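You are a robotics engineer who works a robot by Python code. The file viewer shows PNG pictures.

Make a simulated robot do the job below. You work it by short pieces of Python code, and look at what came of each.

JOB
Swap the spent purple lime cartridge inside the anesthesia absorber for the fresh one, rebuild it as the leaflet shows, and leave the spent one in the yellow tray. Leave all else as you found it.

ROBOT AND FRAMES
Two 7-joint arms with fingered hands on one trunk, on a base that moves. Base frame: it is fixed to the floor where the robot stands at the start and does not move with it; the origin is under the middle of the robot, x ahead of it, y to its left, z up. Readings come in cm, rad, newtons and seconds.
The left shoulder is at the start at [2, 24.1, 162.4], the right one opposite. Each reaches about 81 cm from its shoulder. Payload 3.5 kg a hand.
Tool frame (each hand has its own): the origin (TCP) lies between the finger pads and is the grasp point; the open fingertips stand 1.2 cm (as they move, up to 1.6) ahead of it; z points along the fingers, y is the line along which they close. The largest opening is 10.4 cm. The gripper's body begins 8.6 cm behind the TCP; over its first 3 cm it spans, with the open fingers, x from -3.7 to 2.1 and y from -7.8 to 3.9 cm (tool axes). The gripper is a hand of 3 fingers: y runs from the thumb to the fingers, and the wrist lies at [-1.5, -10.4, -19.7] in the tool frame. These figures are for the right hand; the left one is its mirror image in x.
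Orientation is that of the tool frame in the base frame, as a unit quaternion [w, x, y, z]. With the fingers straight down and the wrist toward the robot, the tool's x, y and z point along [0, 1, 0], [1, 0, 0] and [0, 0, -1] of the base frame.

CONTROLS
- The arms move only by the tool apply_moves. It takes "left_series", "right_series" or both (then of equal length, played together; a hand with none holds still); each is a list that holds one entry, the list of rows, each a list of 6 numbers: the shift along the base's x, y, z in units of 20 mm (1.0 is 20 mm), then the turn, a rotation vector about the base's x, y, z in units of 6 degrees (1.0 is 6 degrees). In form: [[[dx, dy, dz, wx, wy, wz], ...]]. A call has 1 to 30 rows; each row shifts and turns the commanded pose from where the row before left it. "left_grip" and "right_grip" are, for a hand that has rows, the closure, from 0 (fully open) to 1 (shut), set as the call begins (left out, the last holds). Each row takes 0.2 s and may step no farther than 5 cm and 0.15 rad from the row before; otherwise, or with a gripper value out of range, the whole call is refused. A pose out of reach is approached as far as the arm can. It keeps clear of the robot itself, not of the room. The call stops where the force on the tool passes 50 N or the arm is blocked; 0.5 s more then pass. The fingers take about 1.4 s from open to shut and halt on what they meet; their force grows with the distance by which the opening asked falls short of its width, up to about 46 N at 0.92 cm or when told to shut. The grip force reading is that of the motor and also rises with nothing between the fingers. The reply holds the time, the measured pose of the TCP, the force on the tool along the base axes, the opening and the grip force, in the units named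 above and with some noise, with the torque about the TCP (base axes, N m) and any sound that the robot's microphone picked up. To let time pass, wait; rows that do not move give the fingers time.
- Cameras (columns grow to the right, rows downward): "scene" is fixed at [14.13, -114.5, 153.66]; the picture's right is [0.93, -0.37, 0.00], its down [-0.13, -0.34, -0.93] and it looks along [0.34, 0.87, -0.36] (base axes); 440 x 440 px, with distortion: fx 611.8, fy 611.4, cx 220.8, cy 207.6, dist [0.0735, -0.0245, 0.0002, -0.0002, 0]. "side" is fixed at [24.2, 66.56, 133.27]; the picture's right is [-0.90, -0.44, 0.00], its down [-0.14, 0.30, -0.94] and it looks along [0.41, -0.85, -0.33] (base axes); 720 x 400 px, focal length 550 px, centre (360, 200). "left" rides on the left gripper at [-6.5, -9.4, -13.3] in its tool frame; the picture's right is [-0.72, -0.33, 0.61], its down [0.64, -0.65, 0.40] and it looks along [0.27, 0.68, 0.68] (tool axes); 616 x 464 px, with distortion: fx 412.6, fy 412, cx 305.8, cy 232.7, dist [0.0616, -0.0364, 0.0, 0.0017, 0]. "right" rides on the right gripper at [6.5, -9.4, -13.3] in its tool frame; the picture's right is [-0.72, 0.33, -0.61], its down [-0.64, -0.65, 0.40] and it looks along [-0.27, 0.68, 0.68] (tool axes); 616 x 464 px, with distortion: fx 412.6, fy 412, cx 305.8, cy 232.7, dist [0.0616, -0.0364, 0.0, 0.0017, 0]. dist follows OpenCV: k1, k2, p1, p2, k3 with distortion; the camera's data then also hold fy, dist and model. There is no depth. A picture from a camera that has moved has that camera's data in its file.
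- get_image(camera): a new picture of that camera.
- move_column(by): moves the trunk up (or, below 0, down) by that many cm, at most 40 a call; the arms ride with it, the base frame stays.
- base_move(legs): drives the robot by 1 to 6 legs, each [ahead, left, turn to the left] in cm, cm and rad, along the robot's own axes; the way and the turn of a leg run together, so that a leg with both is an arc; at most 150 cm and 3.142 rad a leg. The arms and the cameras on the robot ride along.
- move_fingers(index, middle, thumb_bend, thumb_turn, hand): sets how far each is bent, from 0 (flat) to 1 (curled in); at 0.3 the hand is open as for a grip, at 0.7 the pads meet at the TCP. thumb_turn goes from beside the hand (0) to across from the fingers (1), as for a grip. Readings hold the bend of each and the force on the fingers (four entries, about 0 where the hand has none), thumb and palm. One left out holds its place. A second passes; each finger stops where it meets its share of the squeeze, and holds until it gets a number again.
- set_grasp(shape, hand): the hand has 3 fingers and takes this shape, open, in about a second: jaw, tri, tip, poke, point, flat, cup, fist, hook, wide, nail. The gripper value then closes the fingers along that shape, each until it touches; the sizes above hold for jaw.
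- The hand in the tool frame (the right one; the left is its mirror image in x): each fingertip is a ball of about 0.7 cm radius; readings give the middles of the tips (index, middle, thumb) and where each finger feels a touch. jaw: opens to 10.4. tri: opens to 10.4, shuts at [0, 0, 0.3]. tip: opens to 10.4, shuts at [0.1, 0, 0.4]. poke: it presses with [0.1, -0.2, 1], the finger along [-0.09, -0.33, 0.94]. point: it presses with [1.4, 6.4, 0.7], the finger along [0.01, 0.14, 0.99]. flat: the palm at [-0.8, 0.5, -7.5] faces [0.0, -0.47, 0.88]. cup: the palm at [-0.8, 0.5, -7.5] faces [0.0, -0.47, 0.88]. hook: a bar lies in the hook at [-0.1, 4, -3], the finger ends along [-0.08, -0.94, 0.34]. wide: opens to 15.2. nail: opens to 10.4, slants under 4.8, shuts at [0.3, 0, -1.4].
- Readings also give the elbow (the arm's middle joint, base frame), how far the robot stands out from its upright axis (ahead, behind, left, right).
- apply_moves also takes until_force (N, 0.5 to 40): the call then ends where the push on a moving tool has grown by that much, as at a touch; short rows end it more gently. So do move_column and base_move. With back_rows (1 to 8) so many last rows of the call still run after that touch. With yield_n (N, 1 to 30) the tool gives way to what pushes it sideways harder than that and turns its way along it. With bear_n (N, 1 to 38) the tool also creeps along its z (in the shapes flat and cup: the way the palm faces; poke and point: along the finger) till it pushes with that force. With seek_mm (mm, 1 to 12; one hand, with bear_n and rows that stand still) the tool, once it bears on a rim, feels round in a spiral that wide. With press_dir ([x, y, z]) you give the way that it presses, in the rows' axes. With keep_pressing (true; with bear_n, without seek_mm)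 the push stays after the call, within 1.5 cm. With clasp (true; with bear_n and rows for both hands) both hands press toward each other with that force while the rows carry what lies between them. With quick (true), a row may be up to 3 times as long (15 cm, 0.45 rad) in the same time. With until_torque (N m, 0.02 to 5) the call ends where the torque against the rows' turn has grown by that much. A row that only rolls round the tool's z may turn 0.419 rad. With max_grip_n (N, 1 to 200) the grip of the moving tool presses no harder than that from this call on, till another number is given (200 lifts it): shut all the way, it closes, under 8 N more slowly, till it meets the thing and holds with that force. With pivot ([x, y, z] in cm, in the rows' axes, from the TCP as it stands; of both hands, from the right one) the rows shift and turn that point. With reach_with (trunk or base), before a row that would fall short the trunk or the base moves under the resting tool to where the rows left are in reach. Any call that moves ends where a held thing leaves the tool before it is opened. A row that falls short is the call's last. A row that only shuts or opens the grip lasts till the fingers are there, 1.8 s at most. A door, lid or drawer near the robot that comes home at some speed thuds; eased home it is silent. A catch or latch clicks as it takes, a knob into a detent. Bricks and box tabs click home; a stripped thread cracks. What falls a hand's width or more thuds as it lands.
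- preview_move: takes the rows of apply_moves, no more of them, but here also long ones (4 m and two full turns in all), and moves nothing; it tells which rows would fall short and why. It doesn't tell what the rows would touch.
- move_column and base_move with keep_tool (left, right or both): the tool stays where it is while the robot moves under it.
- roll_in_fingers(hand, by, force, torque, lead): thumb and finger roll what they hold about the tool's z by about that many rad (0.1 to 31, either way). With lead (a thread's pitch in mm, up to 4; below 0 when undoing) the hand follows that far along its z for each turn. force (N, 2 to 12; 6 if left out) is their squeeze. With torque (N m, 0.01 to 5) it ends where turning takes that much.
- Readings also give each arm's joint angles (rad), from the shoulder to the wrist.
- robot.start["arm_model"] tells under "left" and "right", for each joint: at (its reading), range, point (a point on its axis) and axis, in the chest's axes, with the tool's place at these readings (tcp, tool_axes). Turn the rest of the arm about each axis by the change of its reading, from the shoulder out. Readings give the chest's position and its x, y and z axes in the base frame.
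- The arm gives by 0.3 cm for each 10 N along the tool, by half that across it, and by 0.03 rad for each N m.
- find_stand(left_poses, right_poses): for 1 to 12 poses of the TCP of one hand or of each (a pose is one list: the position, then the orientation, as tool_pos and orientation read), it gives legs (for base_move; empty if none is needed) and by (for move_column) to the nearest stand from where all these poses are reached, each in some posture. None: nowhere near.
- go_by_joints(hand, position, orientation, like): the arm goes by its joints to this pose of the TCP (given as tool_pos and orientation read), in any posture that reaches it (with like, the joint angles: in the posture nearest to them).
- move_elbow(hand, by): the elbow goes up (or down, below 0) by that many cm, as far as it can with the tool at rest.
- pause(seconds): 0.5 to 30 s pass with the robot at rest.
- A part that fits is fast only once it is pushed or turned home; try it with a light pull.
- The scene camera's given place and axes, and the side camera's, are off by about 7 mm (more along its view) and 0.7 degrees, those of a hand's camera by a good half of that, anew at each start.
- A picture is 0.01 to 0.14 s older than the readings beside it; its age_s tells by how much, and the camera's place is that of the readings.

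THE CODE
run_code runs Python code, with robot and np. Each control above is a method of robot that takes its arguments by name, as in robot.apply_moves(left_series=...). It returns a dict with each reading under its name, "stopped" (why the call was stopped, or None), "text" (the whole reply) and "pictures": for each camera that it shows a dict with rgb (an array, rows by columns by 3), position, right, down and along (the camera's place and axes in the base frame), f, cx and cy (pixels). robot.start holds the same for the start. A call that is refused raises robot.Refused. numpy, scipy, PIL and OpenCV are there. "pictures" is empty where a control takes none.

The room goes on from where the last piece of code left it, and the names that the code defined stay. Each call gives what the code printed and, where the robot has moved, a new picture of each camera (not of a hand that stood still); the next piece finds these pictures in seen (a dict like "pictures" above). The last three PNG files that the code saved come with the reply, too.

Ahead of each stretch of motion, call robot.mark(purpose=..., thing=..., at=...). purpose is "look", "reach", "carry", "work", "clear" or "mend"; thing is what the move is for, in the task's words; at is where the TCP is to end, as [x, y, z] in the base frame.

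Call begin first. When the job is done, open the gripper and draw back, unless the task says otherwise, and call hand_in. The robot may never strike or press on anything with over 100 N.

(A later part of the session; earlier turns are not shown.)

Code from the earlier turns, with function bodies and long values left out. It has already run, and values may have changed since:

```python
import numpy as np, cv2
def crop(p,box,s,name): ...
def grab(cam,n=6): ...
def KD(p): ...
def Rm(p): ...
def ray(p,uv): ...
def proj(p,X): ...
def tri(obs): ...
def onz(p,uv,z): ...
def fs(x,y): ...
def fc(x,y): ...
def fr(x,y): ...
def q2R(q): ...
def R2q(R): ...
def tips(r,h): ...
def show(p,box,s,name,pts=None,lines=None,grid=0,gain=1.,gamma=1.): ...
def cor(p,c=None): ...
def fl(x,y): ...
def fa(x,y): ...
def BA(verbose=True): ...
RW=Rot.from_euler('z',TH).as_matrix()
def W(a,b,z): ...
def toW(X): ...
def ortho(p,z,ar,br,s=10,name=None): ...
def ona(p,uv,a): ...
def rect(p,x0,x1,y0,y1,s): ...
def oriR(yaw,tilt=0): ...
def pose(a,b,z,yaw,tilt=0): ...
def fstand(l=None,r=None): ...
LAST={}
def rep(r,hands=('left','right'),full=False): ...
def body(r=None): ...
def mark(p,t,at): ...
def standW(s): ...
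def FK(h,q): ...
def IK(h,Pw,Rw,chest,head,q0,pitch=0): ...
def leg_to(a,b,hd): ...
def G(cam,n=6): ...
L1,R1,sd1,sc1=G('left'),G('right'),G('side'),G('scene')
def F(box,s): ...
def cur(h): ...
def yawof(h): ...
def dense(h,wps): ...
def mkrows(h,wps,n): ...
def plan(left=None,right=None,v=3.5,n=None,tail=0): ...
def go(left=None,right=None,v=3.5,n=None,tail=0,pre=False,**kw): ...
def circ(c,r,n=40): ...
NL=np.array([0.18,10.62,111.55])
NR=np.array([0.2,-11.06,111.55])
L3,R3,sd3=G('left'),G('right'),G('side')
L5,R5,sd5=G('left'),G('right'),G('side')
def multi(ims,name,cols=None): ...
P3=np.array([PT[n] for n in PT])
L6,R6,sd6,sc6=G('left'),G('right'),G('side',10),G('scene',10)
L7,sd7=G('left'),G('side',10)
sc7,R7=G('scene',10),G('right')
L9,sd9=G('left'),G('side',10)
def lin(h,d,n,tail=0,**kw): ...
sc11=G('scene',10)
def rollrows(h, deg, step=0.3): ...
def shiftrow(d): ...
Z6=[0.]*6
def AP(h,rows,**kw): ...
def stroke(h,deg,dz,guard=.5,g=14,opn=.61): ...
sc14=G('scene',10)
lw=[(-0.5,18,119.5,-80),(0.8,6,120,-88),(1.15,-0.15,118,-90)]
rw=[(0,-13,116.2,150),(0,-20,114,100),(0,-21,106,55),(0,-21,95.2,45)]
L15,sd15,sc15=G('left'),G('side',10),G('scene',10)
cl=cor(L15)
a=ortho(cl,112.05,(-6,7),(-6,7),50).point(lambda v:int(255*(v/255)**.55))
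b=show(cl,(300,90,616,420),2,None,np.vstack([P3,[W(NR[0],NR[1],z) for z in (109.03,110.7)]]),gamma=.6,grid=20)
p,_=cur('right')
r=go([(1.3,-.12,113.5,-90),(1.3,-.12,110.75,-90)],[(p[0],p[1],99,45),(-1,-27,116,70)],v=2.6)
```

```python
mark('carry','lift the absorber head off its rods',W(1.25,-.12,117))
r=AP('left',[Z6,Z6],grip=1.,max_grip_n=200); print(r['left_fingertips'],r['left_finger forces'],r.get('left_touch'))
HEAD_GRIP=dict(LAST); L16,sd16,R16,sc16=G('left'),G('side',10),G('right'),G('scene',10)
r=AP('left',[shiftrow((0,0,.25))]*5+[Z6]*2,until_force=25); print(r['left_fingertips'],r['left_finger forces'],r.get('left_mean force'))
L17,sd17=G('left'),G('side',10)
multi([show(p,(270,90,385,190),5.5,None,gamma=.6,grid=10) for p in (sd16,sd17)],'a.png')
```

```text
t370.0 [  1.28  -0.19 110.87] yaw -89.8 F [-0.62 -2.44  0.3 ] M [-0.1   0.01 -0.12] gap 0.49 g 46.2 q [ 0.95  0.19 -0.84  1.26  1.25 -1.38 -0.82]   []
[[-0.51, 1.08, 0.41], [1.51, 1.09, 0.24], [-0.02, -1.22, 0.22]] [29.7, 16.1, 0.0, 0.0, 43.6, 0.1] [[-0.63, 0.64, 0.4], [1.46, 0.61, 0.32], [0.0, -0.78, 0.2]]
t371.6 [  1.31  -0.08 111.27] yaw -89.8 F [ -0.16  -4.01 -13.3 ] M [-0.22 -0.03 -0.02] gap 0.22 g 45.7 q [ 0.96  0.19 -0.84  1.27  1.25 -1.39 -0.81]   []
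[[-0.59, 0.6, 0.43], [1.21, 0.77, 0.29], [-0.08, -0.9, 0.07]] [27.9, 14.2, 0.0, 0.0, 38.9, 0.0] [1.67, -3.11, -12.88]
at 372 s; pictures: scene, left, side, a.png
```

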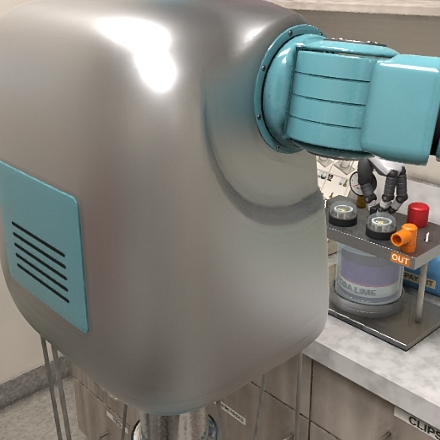

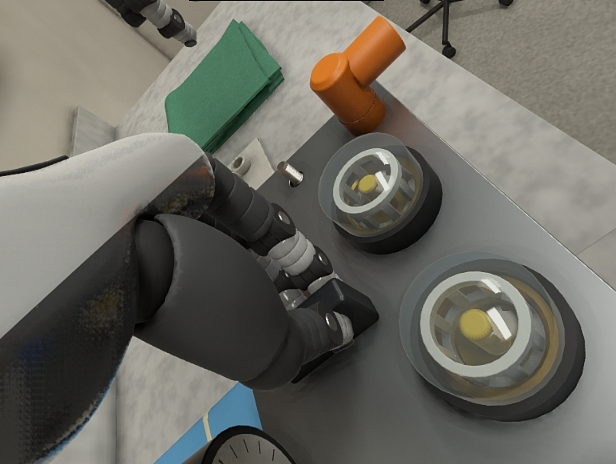

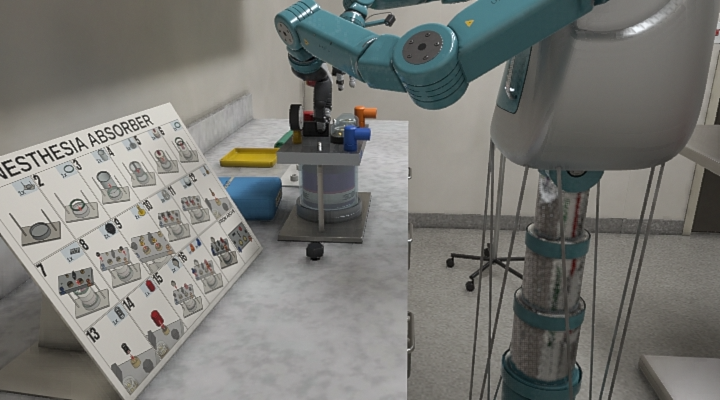

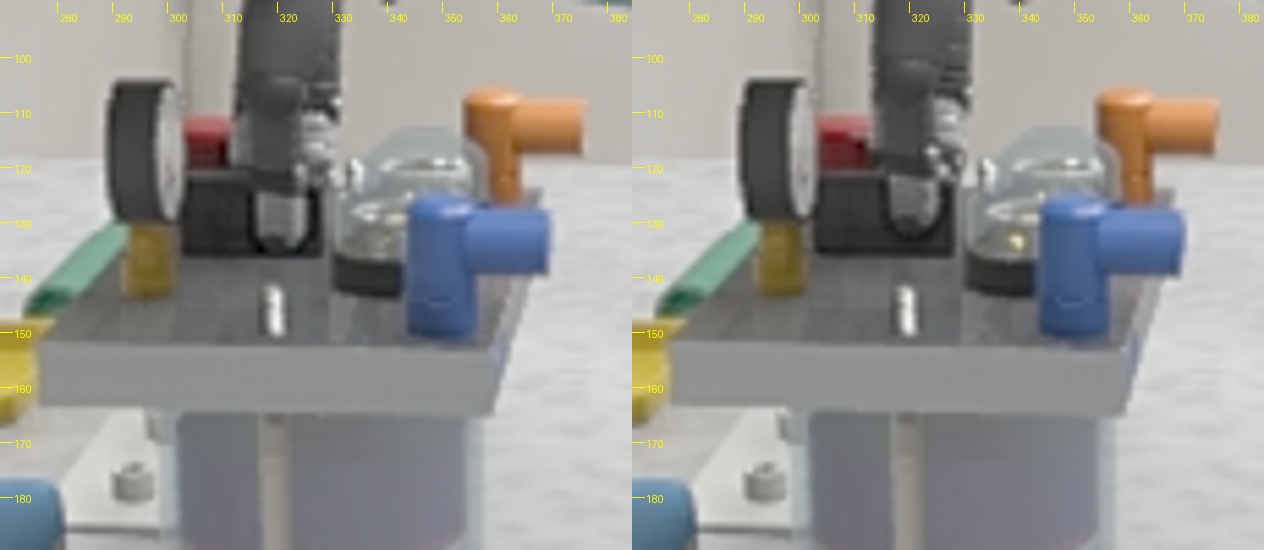

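```python
print(r['text'])
sc17,R17=G('scene',10),G('right')
multi([show(p,(240,220,420,400),3.5,None,gamma=.5) for p in (L16,L17)]+[show(p,(345,165,415,235),9,None,gamma=.55,grid=10) for p in (sc16,sc17)],'a.png',2)
multi([show(p,(240,0,420,180),3.5,None,gamma=.5) for p in (R16,R17)],'b.png',2)
```

```text
clock: 371.6
left_tool_pos: [78.63, -27.19, 111.27]
left_orientation: [0.002, 0.983, 0.186, -0.001]
left_force: [1.3, -3.8, -13.3]
left_mean force: [1.67, -3.11, -12.88]
left_moment: [-0.19, -0.11, -0.02]
left_finger_gap: 0.22
left_grip_force: 45.7
left_shape: jaw
left_bend: [0.7, 0.69, 0.67, 1.0]
left_finger forces: [27.9, 14.2, 0.0, 0.0, 38.9, 0.0]
left_fingertips: [[-0.59, 0.6, 0.43], [1.21, 0.77, 0.29], [-0.08, -0.9, 0.07]]
left_touch: [[-0.56, 0.62, 0.37], [1.62, 0.63, 0.87], [0.01, -0.84, 0.1]]
left_joint angles: [0.96, 0.194, -0.841, 1.274, 1.253, -1.388, -0.81]
left_elbow: [49.83, -8.97, 125.53]
right_tool_pos: [86.32, -53.04, 115.97]
right_orientation: [0.001, -0.012, 1.0, 0.001]
right_force: [-0.1, 0.9, 0.3]
right_mean force: [0.37, 0.07, -0.06]
right_moment: [-0.01, -0.01, 0.02]
right_finger_gap: 4.58
right_grip_force: 0.0
right_shape: tip
right_bend: [0.52, 0.93, 0.53, 1.0]
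right_finger forces: [0.0, 0.0, 0.1, 0.0, 0.1, 0.0]
right_fingertips: [[-0.02, 3.06, 0.43], [-0.9, -0.45, -4.75], [-0.07, -3.1, 0.28]]
right_joint angles: [1.429, 1.073, -1.55, 1.637, 1.948, -0.97, -0.827]
right_elbow: [69.2, -83.98, 139.13]
left joints allow a turn about the tool's z of: [0.698, -2.269]
trunk travel left (down, up): [-51.4, 24.0]
robot x, y, heading: [33.71, -44.8, 0.365]
stands out: [54.9, 24.0, 35.3, 55.6]
chest position: [34.25, -44.87, 141.84]
chest axes: [[0.9336, 0.3576, -0.0203], [-0.3577, 0.9338, 0.0004], [0.0191, 0.0069, 0.9998]]
at 372 s; pictures: a.png, b.png
```

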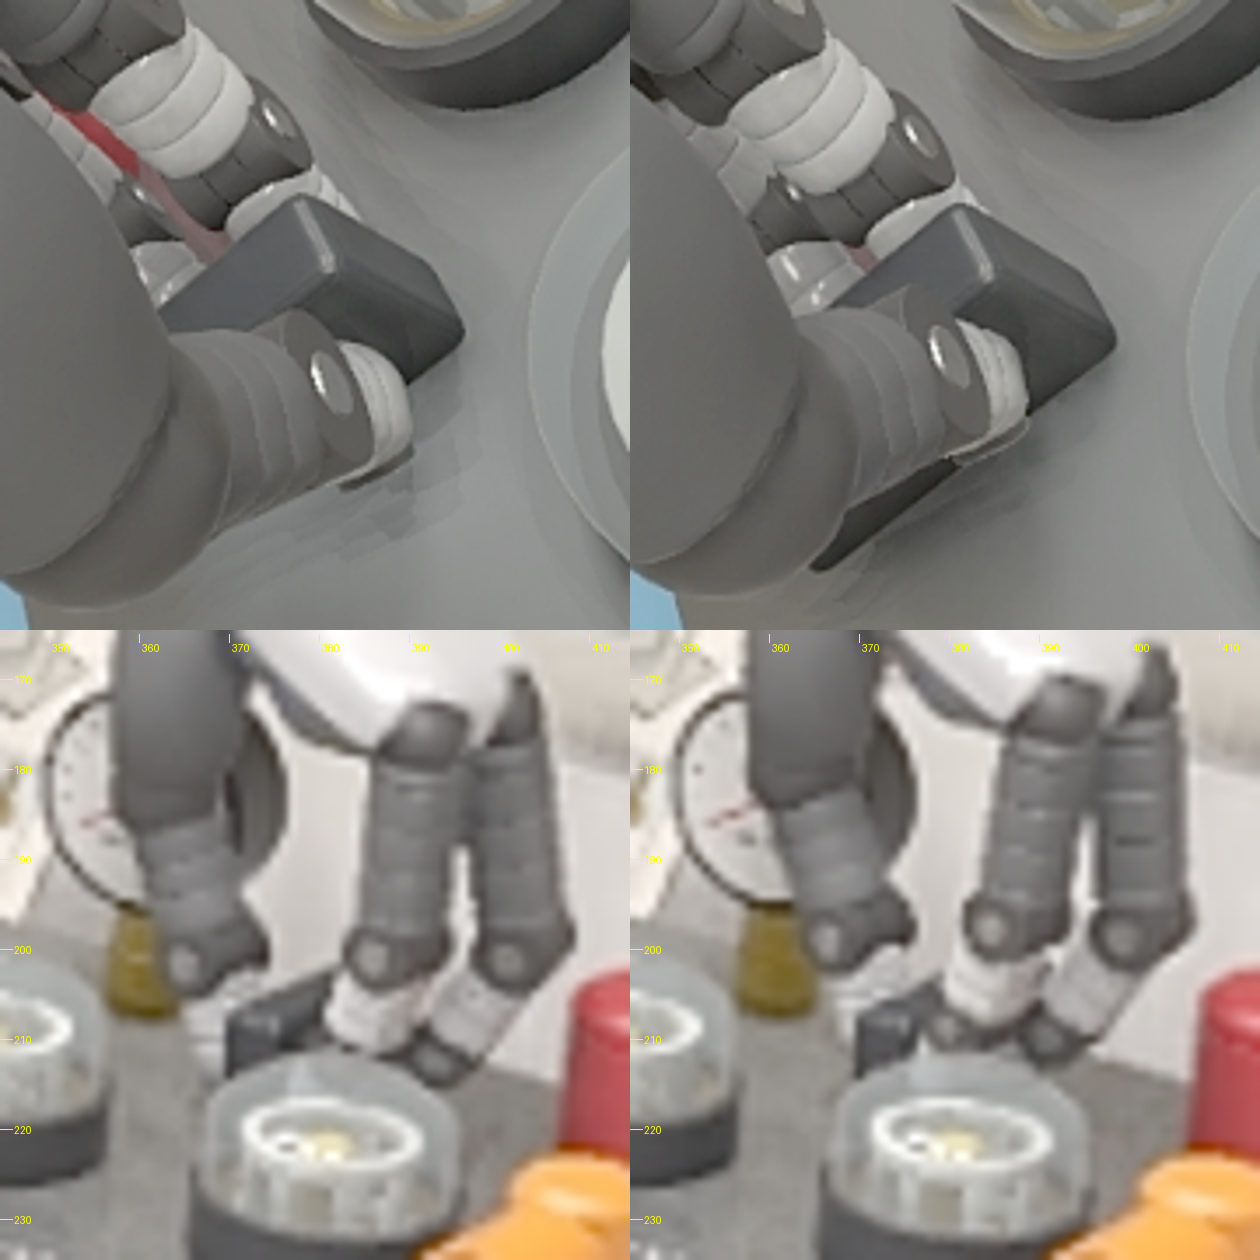

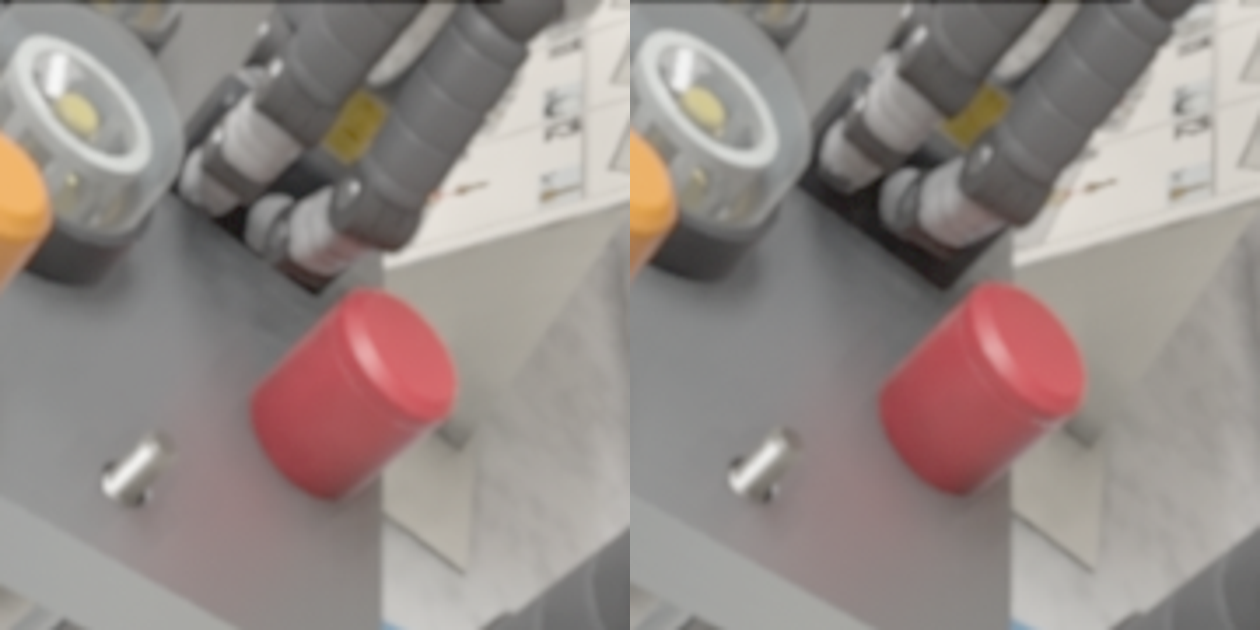

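```python
r=AP('left',[shiftrow((0,0,.2))]*5+[Z6]*2,until_force=14); print(r['left_fingertips'],r['left_finger forces'],r.get('left_mean force'),r.get('left_touch'))
L18,sd18=G('left'),G('side',10)
multi([show(p,(270,90,385,190),5.5,None,gamma=.6,grid=10) for p in (sd17,sd18)],'a.png')
```

```text
t373.2 [  1.18  -0.01 112.97] yaw -89.6 F [-1.01  0.71  2.9 ] M [ 0.02 -0.03  0.02] gap 0.0 g 46.3 q [ 0.98  0.2  -0.83  1.29  1.26 -1.41 -0.79] stopped in row 6 (left hand): the held thing left the tool; the commanded pose is now the measured one  []
[[-0.56, -0.66, -0.06], [1.01, -0.11, 0.02], [0.19, 1.08, -0.64]] [0.0, 0.1, 0.0, 0.0, 0.0, 0.0] None None
at 373 s; pictures: scene, left, side, a.png
```

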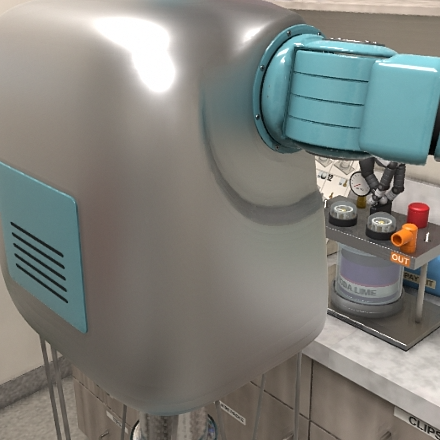

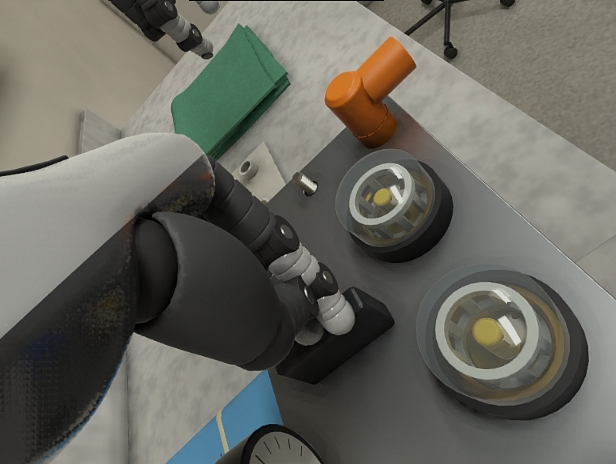

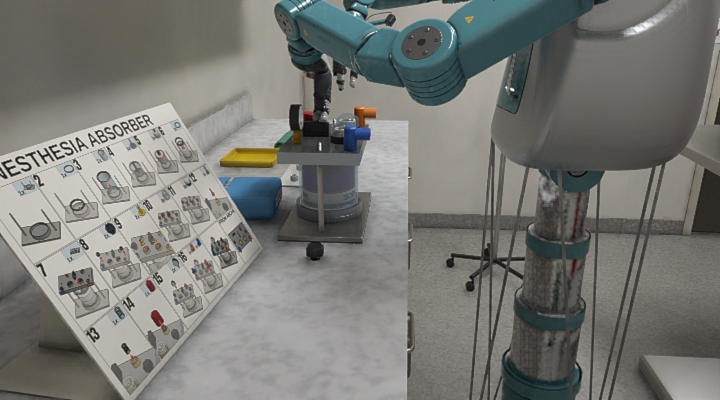

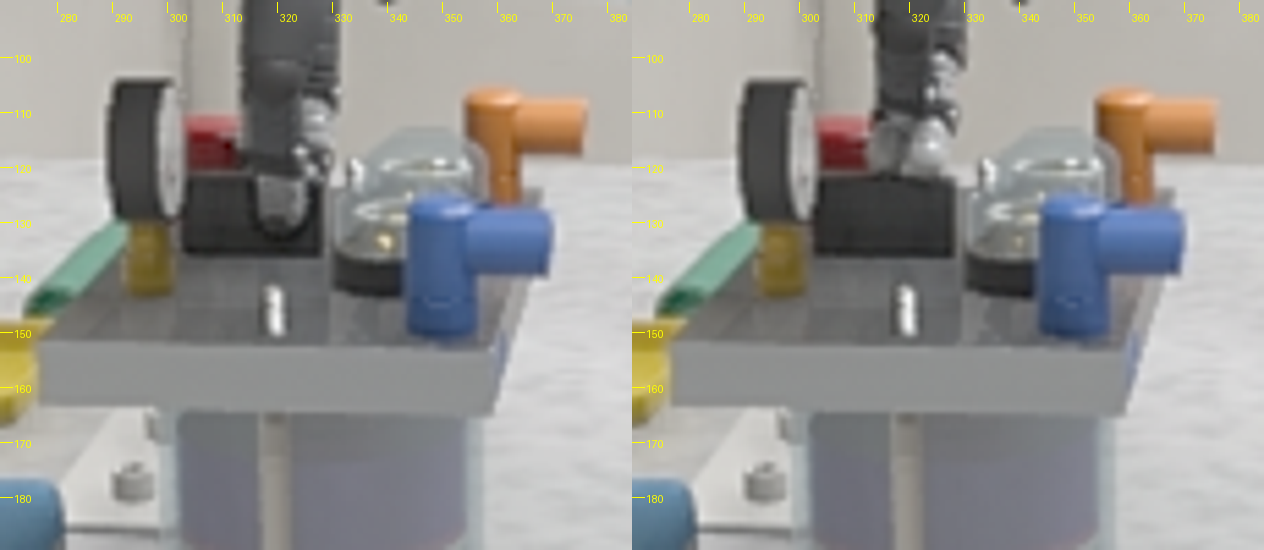

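```python
def reg(p,q,box):
    g=lambda im:cv2.GaussianBlur(cv2.cvtColor(im['rgb'],cv2.COLOR_RGB2GRAY).astype(np.float32),(0,0),.6)
    A,B=g(p),g(q); x0,y0,x1,y1=box
    M=np.array([[1,0,x0],[0,1,y0]],np.float32)
    try: cc,M=cv2.findTransformECC(A[y0:y1,x0:x1],B,M,cv2.MOTION_TRANSLATION,(3,100,1e-5),None,1)
    except Exception as e: return 'x'
    return np.round([M[0,2]-x0,M[1,2]-y0],2)
boxes={'baseFL':(345,228,368,247),'baseBL':(272,228,295,246),'baseFR':(360,186,376,200),'headBL':(272,148,290,168),'headFL':(350,152,368,169),'blue':(340,123,372,152),'orange':(352,102,380,120),'gauge':(285,100,304,132)}
for nm,q in [('3',sd3),('5',sd5),('6',sd6),('7',sd7),('9',sd9),('15',sd15),('16',sd16),('17',sd17),('18',sd18)]:
    print(nm,{k:reg(sd1,q,b).tolist() if not isinstance(reg(sd1,q,b),str) else 'x' for k,b in boxes.items()})
sc18=G('scene',10);R18=G('right')
boxes={'baseFR':(395,335,420,355),'OUT':(388,250,420,272),'spout':(388,230,404,248),'otop':(400,221,419,232),'dome':(368,215,390,238)}
for nm,q in [('6',sc6),('7',sc7),('11',sc11),('14',sc14),('15',sc15),('16',sc16),('17',sc17),('18',sc18)]:
    print(nm,{k:reg(sc1,q,b).tolist() if not isinstance(reg(sc1,q,b),str) else 'x' for k,b in boxes.items()})
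show(R18,(130,0,400,260),4.5,'a.png',gamma=.6)
```

```text
3 {'baseFL': [0.09000000357627869, 0.009999999776482582], 'baseBL': [-3.109999895095825, 0.15000000596046448], 'baseFR': [0.05000000074505806, 0.07000000029802322], 'headBL': [0.23999999463558197, 0.12999999523162842], 'headFL': [-0.10000000149011612, -0.14000000059604645], 'blue': [-0.029999999329447746, -0.019999999552965164], 'orange': [-0.05999999865889549, 0.18000000715255737], 'gauge': [0.12999999523162842, 0.019999999552965164]}
5 {'baseFL': [0.05000000074505806, 0.03999999910593033], 'baseBL': [-3.4200000762939453, 0.25], 'baseFR': [-0.0, 0.07999999821186066], 'headBL': [0.2800000011920929, 0.17000000178813934], 'headFL': [0.12999999523162842, -0.25999999046325684], 'blue': [0.15000000596046448, -0.07000000029802322], 'orange': [-0.20000000298023224, 0.3499999940395355], 'gauge': [0.17000000178813934, 0.03999999910593033]}
6 {'baseFL': [0.029999999329447746, 0.019999999552965164], 'baseBL': [-3.640000104904175, 0.3499999940395355], 'baseFR': [0.05000000074505806, 0.07999999821186066], 'headBL': [0.28999999165534973, 0.10999999940395355], 'headFL': [0.09000000357627869, -0.27000001072883606], 'blue': [0.12999999523162842, -0.07000000029802322], 'orange': [-0.17000000178813934, 0.4000000059604645], 'gauge': [0.1599999964237213, 0.019999999552965164]}
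7 {'baseFL': [0.25, 0.009999999776482582], 'baseBL': [-3.680000066757202, 0.3199999928474426], 'baseFR': [0.07999999821186066, 0.15000000596046448], 'headBL': [0.2800000011920929, 0.11999999731779099], 'headFL': [0.1599999964237213, -0.3499999940395355], 'blue': [0.14000000059604645, -0.11999999731779099], 'orange': [-0.18000000715255737, 0.3499999940395355], 'gauge': [0.18000000715255737, 0.05000000074505806]}
9 {'baseFL': [-0.28999999165534973, 0.5], 'baseBL': [0.1599999964237213, 0.07000000029802322], 'baseFR': [0.009999999776482582, 0.09000000357627869], 'headBL': [0.38999998569488525, 0.07999999821186066], 'headFL': [0.03999999910593033, 0.03999999910593033], 'blue': [0.07999999821186066, -0.3700000047683716], 'orange': [-0.23999999463558197, 0.4000000059604645], 'gauge': [0.14000000059604645, 0.20999999344348907]}
15 {'baseFL': [-0.10000000149011612, 0.3499999940395355], 'baseBL': [-0.9800000190734863, 0.3199999928474426], 'baseFR': [-0.10000000149011612, 0.07999999821186066], 'headBL': [0.05999999865889549, 0.05999999865889549], 'headFL': [0.18000000715255737, -0.12999999523162842], 'blue': [0.1899999976158142, 0.029999999329447746], 'orange': [2.809999942779541, 4.050000190734863], 'gauge': [0.15000000596046448, 0.03999999910593033]}
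16 {'baseFL': [-0.25999999046325684, 0.3799999952316284], 'baseBL': [-0.6299999952316284, 0.6700000166893005], 'baseFR': [0.09000000357627869, 0.07000000029802322], 'headBL': [0.15000000596046448, 0.12999999523162842], 'headFL': [0.05999999865889549, -0.07000000029802322], 'blue': [0.10000000149011612, 0.009999999776482582], 'orange': [-0.27000001072883606, 0.4300000071525574], 'gauge': [0.20999999344348907, 0.05000000074505806]}
17 {'baseFL': [-0.25, 0.3700000047683716], 'baseBL': [-0.6399999856948853, 0.699999988079071], 'baseFR': [0.05000000074505806, 0.09000000357627869], 'headBL': [0.17000000178813934, 0.009999999776482582], 'headFL': [0.09000000357627869, -0.05000000074505806], 'blue': [0.33000001311302185, 0.0], 'orange': [-0.07999999821186066, 0.41999998688697815], 'gauge': [0.30000001192092896, -0.1899999976158142]}
18 {'baseFL': [-0.27000001072883606, 0.36000001430511475], 'baseBL': [-0.8500000238418579, 0.5600000023841858], 'baseFR': [0.07000000029802322, 0.07999999821186066], 'headBL': [0.23999999463558197, 0.10999999940395355], 'headFL': [0.1599999964237213, -0.12999999523162842], 'blue': [0.3100000023841858, -0.05000000074505806], 'orange': [-0.25999999046325684, 0.36000001430511475], 'gauge': [0.2800000011920929, 0.05000000074505806]}
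6 {'baseFR': [-0.15000000596046448, -0.05000000074505806], 'OUT': [0.25, -0.2800000011920929], 'spout': [-0.3100000023841858, -0.20999999344348907], 'otop': [0.20000000298023224, 0.14000000059604645], 'dome': [0.09000000357627869, -0.0]}
7 {'baseFR': [-0.11999999731779099, -0.03999999910593033], 'OUT': [0.25999999046325684, -0.3100000023841858], 'spout': [-0.27000001072883606, -0.20000000298023224], 'otop': [-0.30000001192092896, 0.25999999046325684], 'dome': [0.09000000357627869, 0.009999999776482582]}
11 {'baseFR': [-0.18000000715255737, -0.019999999552965164], 'OUT': [0.25999999046325684, -0.25], 'spout': [-0.2199999988079071, -0.17000000178813934], 'otop': [-0.2199999988079071, 0.17000000178813934], 'dome': [-0.0, -0.14000000059604645]}
14 {'baseFR': [-0.17000000178813934, 0.0], 'OUT': [0.15000000596046448, -0.2800000011920929], 'spout': [0.07000000029802322, -0.09000000357627869], 'otop': [-0.2199999988079071, 0.4300000071525574], 'dome': [-0.0, -0.07999999821186066]}
15 {'baseFR': [0.05000000074505806, 0.019999999552965164], 'OUT': [0.20000000298023224, -0.3100000023841858], 'spout': [0.09000000357627869, -0.10000000149011612], 'otop': [0.03999999910593033, 0.1599999964237213], 'dome': [0.07999999821186066, 0.03999999910593033]}
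16 {'baseFR': [0.03999999910593033, 0.05000000074505806], 'OUT': [0.23999999463558197, -0.23999999463558197], 'spout': [0.12999999523162842, -0.019999999552965164], 'otop': [0.23000000417232513, 0.30000001192092896], 'dome': [0.14000000059604645, 0.03999999910593033]}
17 {'baseFR': [0.029999999329447746, 0.029999999329447746], 'OUT': [0.1599999964237213, -0.17000000178813934], 'spout': [-0.029999999329447746, 0.05999999865889549], 'otop': [0.10999999940395355, 0.2800000011920929], 'dome': [0.009999999776482582, 0.07999999821186066]}
18 {'baseFR': [0.05999999865889549, 0.019999999552965164], 'OUT': [0.1899999976158142, -0.18000000715255737], 'spout': [0.23000000417232513, -0.019999999552965164], 'otop': [0.3100000023841858, 0.30000001192092896], 'dome': [0.10000000149011612, 0.1899999976158142]}
at 373 s; pictures: a.png
```

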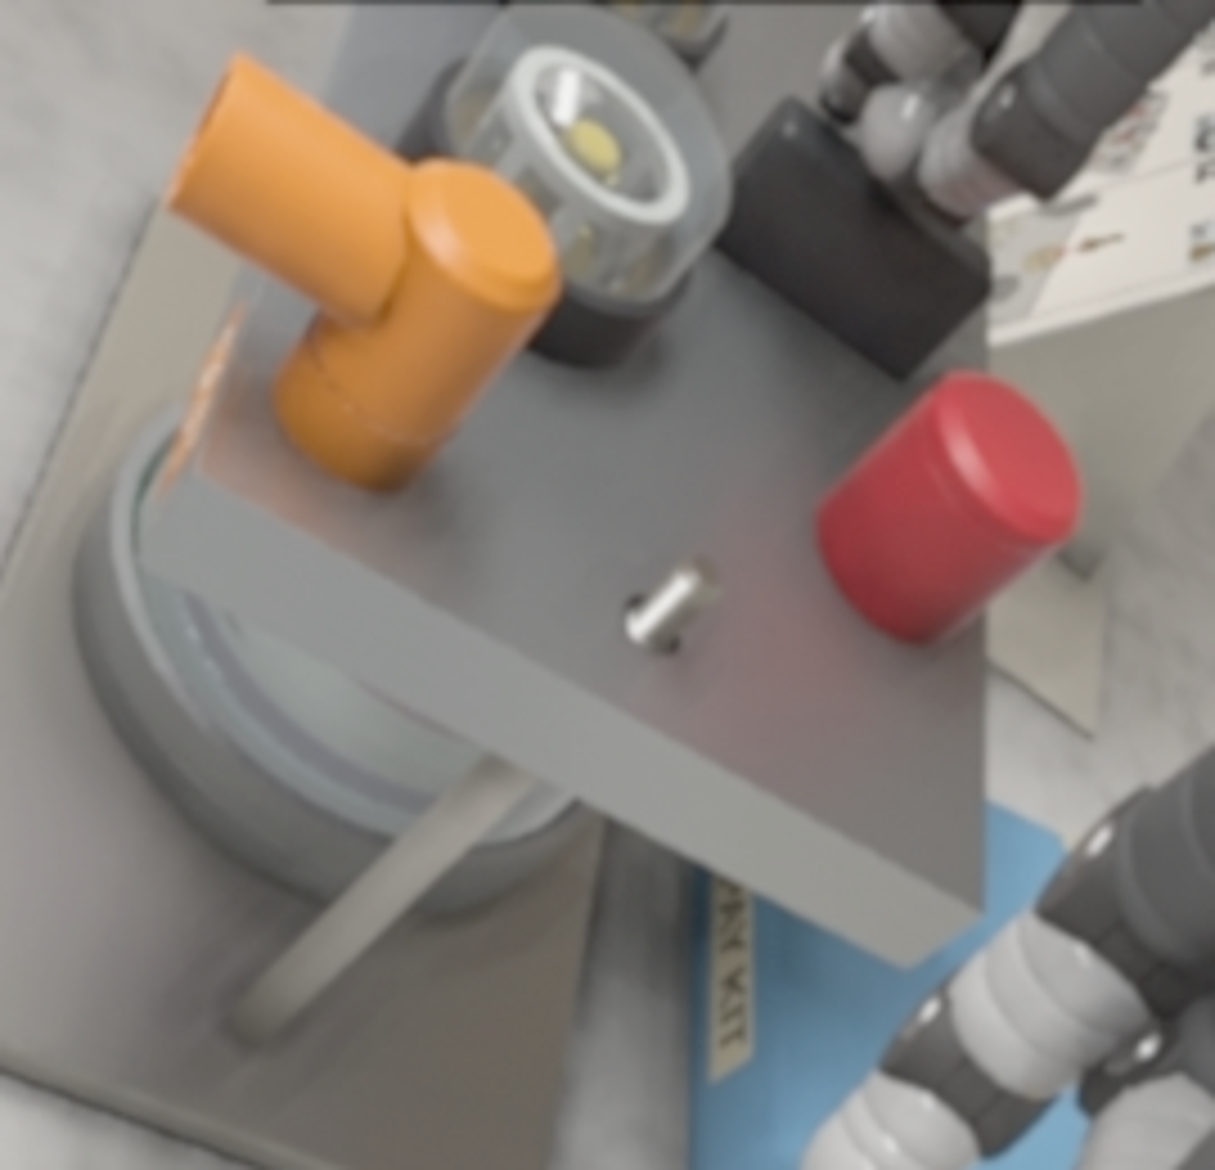

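```python
def balls(p,tp,R,tipsT,r=.7):
    out=[]
    for t in tipsT:
        c=np.array(tp)+R@np.array(t); d=c-p['position']; d/=np.linalg.norm(d); u=np.cross(d,[0,0,1]); u/=np.linalg.norm(u); v=np.cross(d,u)
        out.append([c+r*(np.cos(x)*u+np.sin(x)*v) for x in np.linspace(0,6.29,30)])
    return out
Rg=q2R(HEAD_GRIP['left_orientation'])
s16=(HEAD_GRIP['left_tool_pos'],Rg,HEAD_GRIP['left_fingertips']); s17=([78.63,-27.19,111.27],q2R([0.002,0.983,0.186,-0.001]),[[-0.59,0.6,0.43],[1.21,0.77,0.29],[-0.08,-0.9,0.07]])
multi([show(cor(p),(270,250,390,370),5.5,None,None,balls(cor(p),*s),gamma=.5) for p,s in ((L16,s16),(L17,s17))]+[show(cor(p),(275,20,355,100),8,None,None,balls(cor(p),*s),gamma=.5) for p,s in ((R16,s16),(R17,s17))],'a.png',2)
```

```text
at 373 s; pictures: a.png
```

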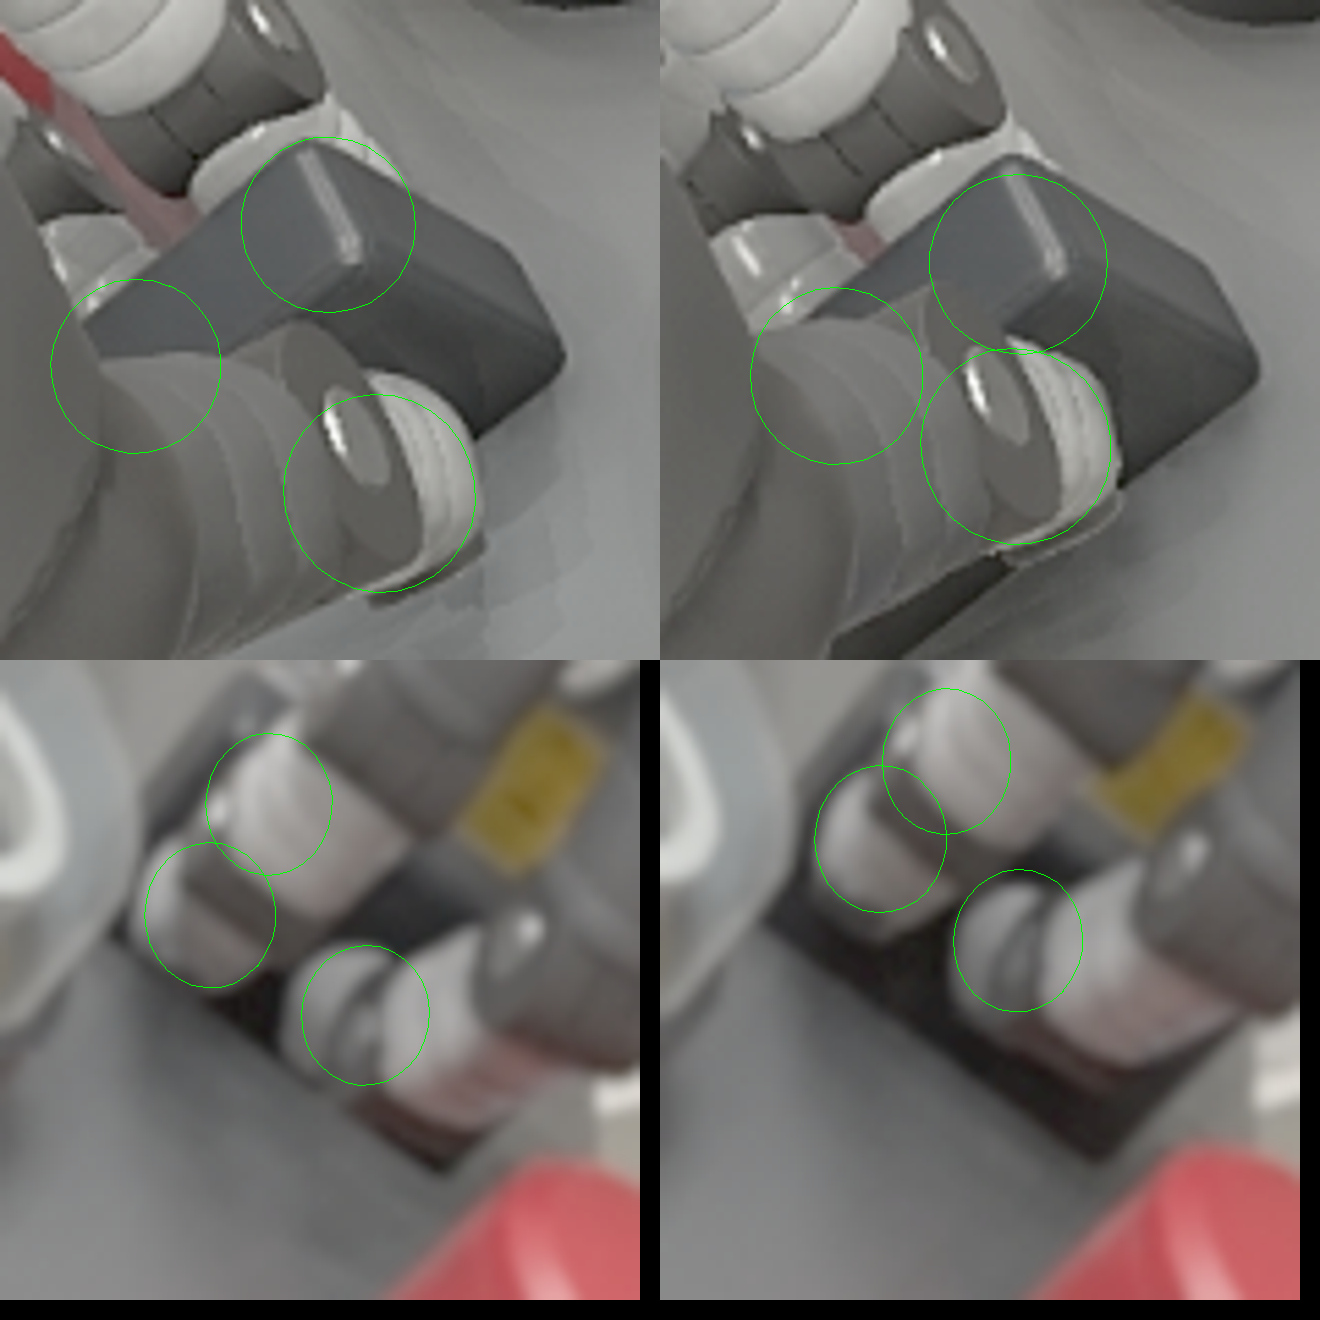

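```python
mark('mend','regrip the fin of the absorber head lower down',W(1.3,-.12,110.3))
p,_=cur('left')
r=AP('left',[Z6,shiftrow((1.35-p[0],-.12-p[1],-.7))]+[shiftrow((0,0,-.5))]*3+[shiftrow((0,0,110.3-(p[2]-2.2)))],grip=.70)
def tp(r,h='left'): print('    tips',r[h+'_fingertips'],'ff',r[h+'_finger forces'],'touch',r.get(h+'_touch'),'mean',np.array(r.get(h+'_mean force',[0,0,0]))@RW)
r=AP('left',[Z6]*5,grip=1.,max_grip_n=25); tp(r)
for i in range(3):
    r=AP('left',[shiftrow((0,0,.3)),Z6,Z6]); tp(r)
```

```text
t375.7 [  1.52   0.01 110.44] yaw -89.6 F [0.37 0.39 3.6 ] M [ 0.05 -0.02  0.03] gap 3.21 g 0.1 q [ 0.95  0.19 -0.84  1.25  1.25 -1.37 -0.84]   []
t377.8 [  1.58  -0.17 110.36] yaw -89.4 F [ 3.22 -2.75  2.6 ] M [-0.02 -0.02  0.26] gap 0.86 g 25.2 q [ 0.95  0.19 -0.84  1.25  1.24 -1.36 -0.83]   []
    tips [[-1.33, 1.02, 0.32], [1.09, 1.06, 0.32], [-0.08, -1.24, 0.27]] ff [21.5, 6.9, 0.0, 0.1, 26.6, 0.0] touch [[-1.37, 0.6, 0.4], [1.09, 0.62, 0.32], [-0.08, -0.81, 0.27]] mean [0.59 0.39 3.58]
t378.9 [  1.51  -0.1  110.4 ] yaw -89.9 F [ 3.11 -3.03 -1.9 ] M [-0.05  0.01 -0.03] gap 0.93 g 25.0 q [ 0.95  0.19 -0.84  1.25  1.25 -1.37 -0.84]   []
    tips [[-0.47, 1.1, 0.3], [1.13, 1.24, 0.26], [-0.07, -1.19, 0.22]] ff [14.9, 8.2, 0.0, 0.1, 21.1, 0.0] touch [[-0.55, 0.73, 0.3], [1.06, 0.75, 0.27], [-0.1, -0.65, 0.17]] mean [ 0.36 -1.51 -1.95]
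t379.5 [  1.48  -0.1  110.43] yaw -89.9 F [ 2.86 -1.75 -5.1 ] M [-0.05 -0.05 -0.04] gap 0.94 g 24.9 q [ 0.95  0.19 -0.84  1.25  1.24 -1.37 -0.83]   []
    tips [[-0.47, 1.1, 0.3], [1.13, 1.24, 0.26], [-0.07, -1.19, 0.22]] ff [14.7, 8.2, 0.0, 0.1, 21.3, 0.0] touch [[-0.49, 0.64, 0.29], [1.1, 0.68, 0.37], [-0.03, -0.65, 0.19]] mean [ 2.74 -2.12 -5.93]
t380.5 [  1.22  -0.07 110.91] yaw -89.9 F [-1.41 -0.31 -5.3 ] M [-0.08  0.02 -0.09] gap 0.83 g 24.8 q [ 0.95  0.19 -0.84  1.26  1.25 -1.38 -0.83]   []
    tips [[-0.11, 0.82, 0.31], [1.08, 1.04, 0.2], [0.14, -0.97, 0.18]] ff [15.4, 6.5, 0.1, 0.0, 19.4, 0.0] touch [[-0.12, 0.69, 0.29], [1.29, 0.66, 0.72], [0.14, -0.68, 0.29]] mean [-0.01 -0.42 -5.51]
at 380 s; pictures: scene, left, side
```

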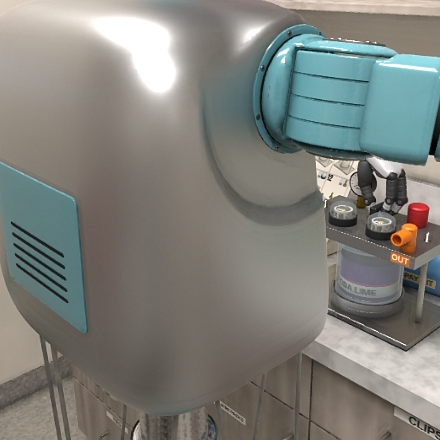

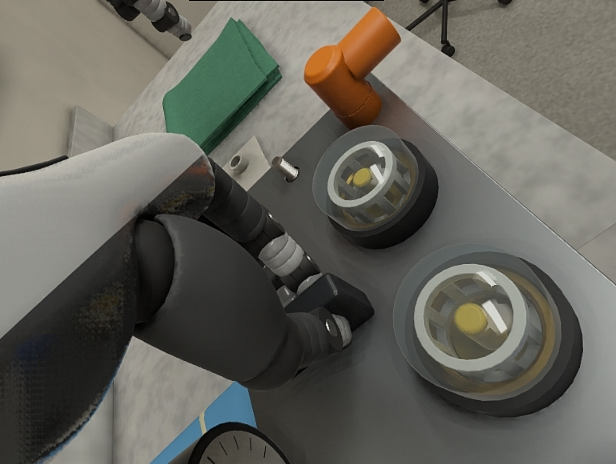

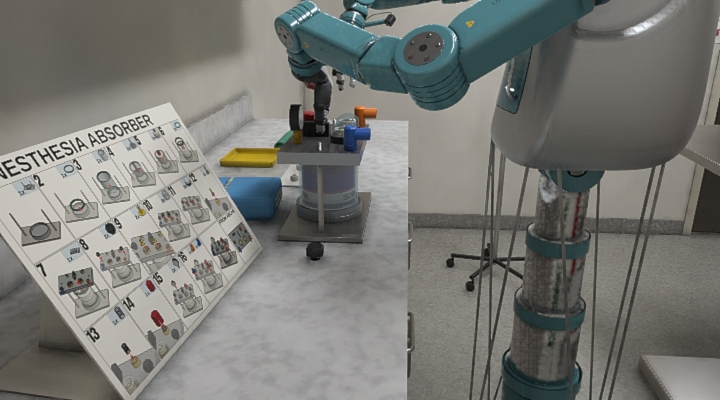

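```python
sd19=G('side',10); L19=G('left')
bx={'headBL':(272,148,290,168),'headFL':(350,152,368,169),'blue':(340,123,372,152),'gauge':(285,100,304,132)}
def hrise(q): return {k:np.round(np.array(reg(sd18,q,b),float),2).tolist() for k,b in bx.items()}
print(hrise(sd19))
for i in range(2):
    r=AP('left',[shiftrow((0,0,.25)),Z6,Z6]); tp(r); print(hrise(G('side',6)))
L20=G('left')
multi([show(cor(p),(240,220,420,400),3.5,None,gamma=.5) for p in (L19,L20)],'a.png')
```

```text
{'headBL': [-0.02, 0.02], 'headFL': [0.02, 0.01], 'blue': [0.1, 0.02], 'gauge': [0.03, -0.08]}
t381.5 [  1.3   -0.03 111.06] yaw -89.9 F [-2.12  0.61 -7.5 ] M [-0.09  0.01 -0.11] gap 0.56 g 25.6 q [ 0.96  0.19 -0.84  1.26  1.25 -1.38 -0.83]   []
    tips [[-0.12, 0.79, 0.25], [1.09, 1.01, 0.37], [-0.02, -0.81, 0.13]] ff [12.4, 7.2, 0.1, 0.1, 19.4, 0.1] touch [[-0.2, 0.69, 0.22], [1.49, 0.71, 0.91], [-0.03, -0.7, 0.25]] mean [-1.97 -0.55 -7.76]
{'headBL': [-0.1, 0.01], 'headFL': [-0.18, 0.07], 'blue': [-0.19, 0.07], 'gauge': [-0.11, -0.02]}
t382.3 [  1.59  -0.24 111.3 ] yaw -89.6 F [ 1.7  -0.87 -5.9 ] M [-0.03 -0.05  0.15] gap 0.45 g 25.0 q [ 0.96  0.19 -0.84  1.26  1.25 -1.38 -0.82]   []
    tips [[-1.07, 0.74, 0.36], [1.06, 0.87, 0.33], [-0.23, -0.97, 0.35]] ff [18.8, 6.2, 0.0, 0.0, 24.0, 0.0] touch [[-1.05, 0.59, 0.23], [1.41, 0.65, 0.88], [-0.17, -0.84, 0.25]] mean [ 0.65 -0.93 -7.13]
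{'headBL': [-0.06, 0.0], 'headFL': [-0.03, -0.05], 'blue': [-0.03, 0.09], 'gauge': [-0.02, -0.06]}
at 382 s; pictures: scene, left, side, a.png
```

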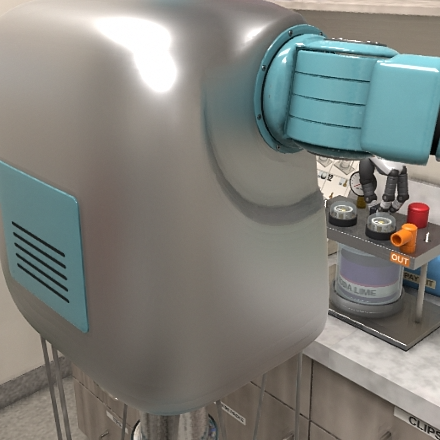

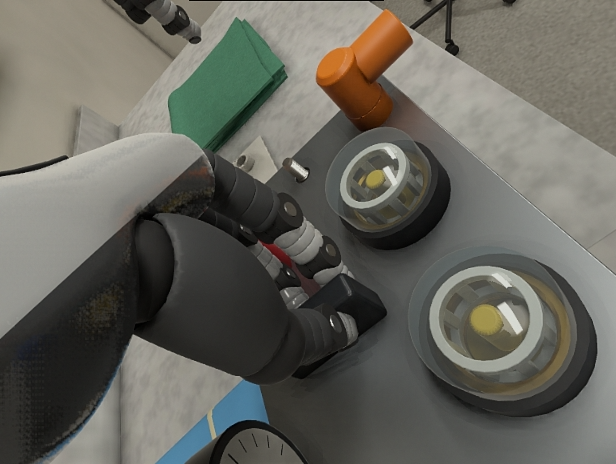

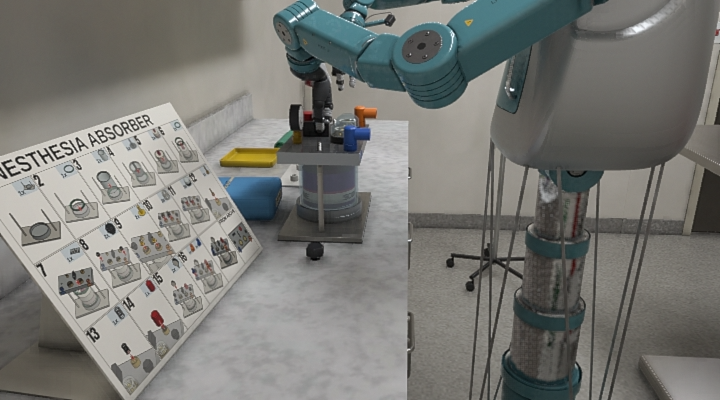

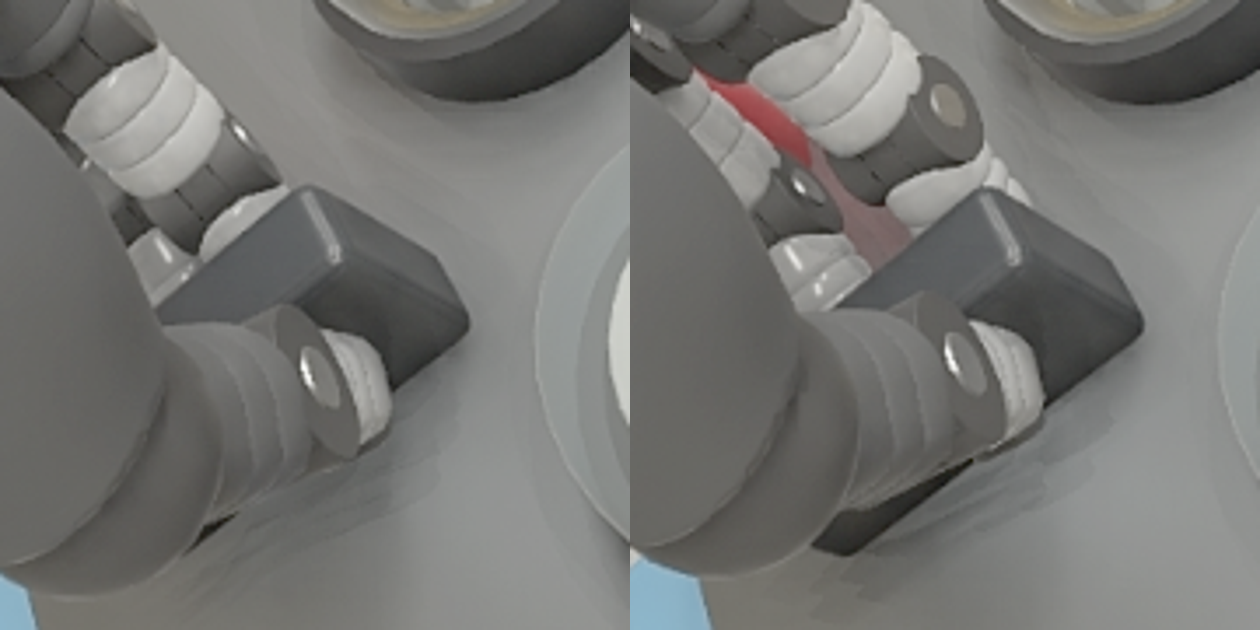

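```python
for i in range(4):
    r=robot.pause(seconds=.5); LAST.update({k:v for k,v in r.items() if k!='pictures'})
    print(r['clock'],toW(r['left_tool_pos']),np.array(r['left_force'])@RW,np.array(r['left_moment'])@RW,r['left_finger_gap'],r['left_grip_force'],r['left_bend']); tp(r)
```

```text
382.8 [  1.39  -0.13 111.42] [-0.74 -1.64 -4.9 ] [-0.05 -0.   -0.05] 0.44 25.0 [0.7, 0.69, 0.68, 1.0]
    tips [[-0.67, 0.79, 0.3], [1.19, 0.89, 0.3], [-0.01, -0.82, 0.18]] ff [15.2, 7.7, 0.1, 0.0, 21.9, 0.1] touch [[-0.62, 0.67, 0.26], [1.47, 0.73, 0.9], [-0.02, -0.71, 0.24]] mean [ 1.33 -1.61 -5.59]
383.3 [  1.4   -0.12 111.42] [-1.56 -1.54 -4.2 ] [-0.08  0.01 -0.04] 0.44 25.3 [0.7, 0.69, 0.68, 1.0]
    tips [[-0.67, 0.79, 0.3], [1.16, 0.89, 0.26], [-0.01, -0.82, 0.18]] ff [15.4, 7.7, 0.0, 0.1, 22.0, 0.1] touch [[-0.71, 0.69, 0.33], [1.4, 0.73, 0.91], [-0.03, -0.74, 0.16]] mean [-1.28 -0.91 -3.87]
383.8 [  1.41  -0.12 111.42] [-0.17 -1.54 -4.6 ] [-0.09 -0.04 -0.04] 0.44 25.2 [0.7, 0.69, 0.68, 1.0]
    tips [[-0.67, 0.79, 0.3], [1.16, 0.89, 0.26], [-0.01, -0.82, 0.18]] ff [15.3, 7.6, 0.0, 0.0, 21.5, 0.0] touch [[-0.7, 0.6, 0.36], [1.4, 0.75, 0.78], [-0.02, -0.72, 0.22]] mean [-0.21 -1.26 -4.25]
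384.3 [  1.41  -0.12 111.42] [-0.36 -0.93 -3.7 ] [-0.1  -0.   -0.06] 0.44 25.2 [0.7, 0.69, 0.68, 1.0]
    tips [[-0.67, 0.79, 0.3], [1.16, 0.89, 0.26], [-0.01, -0.82, 0.18]] ff [15.3, 7.5, 0.0, 0.0, 21.7, 0.0] touch [[-0.61, 0.76, 0.32], [1.42, 0.74, 0.85], [0.01, -0.74, 0.22]] mean [-0.36 -1.72 -4.13]
at 384 s; pictures: scene, side
```

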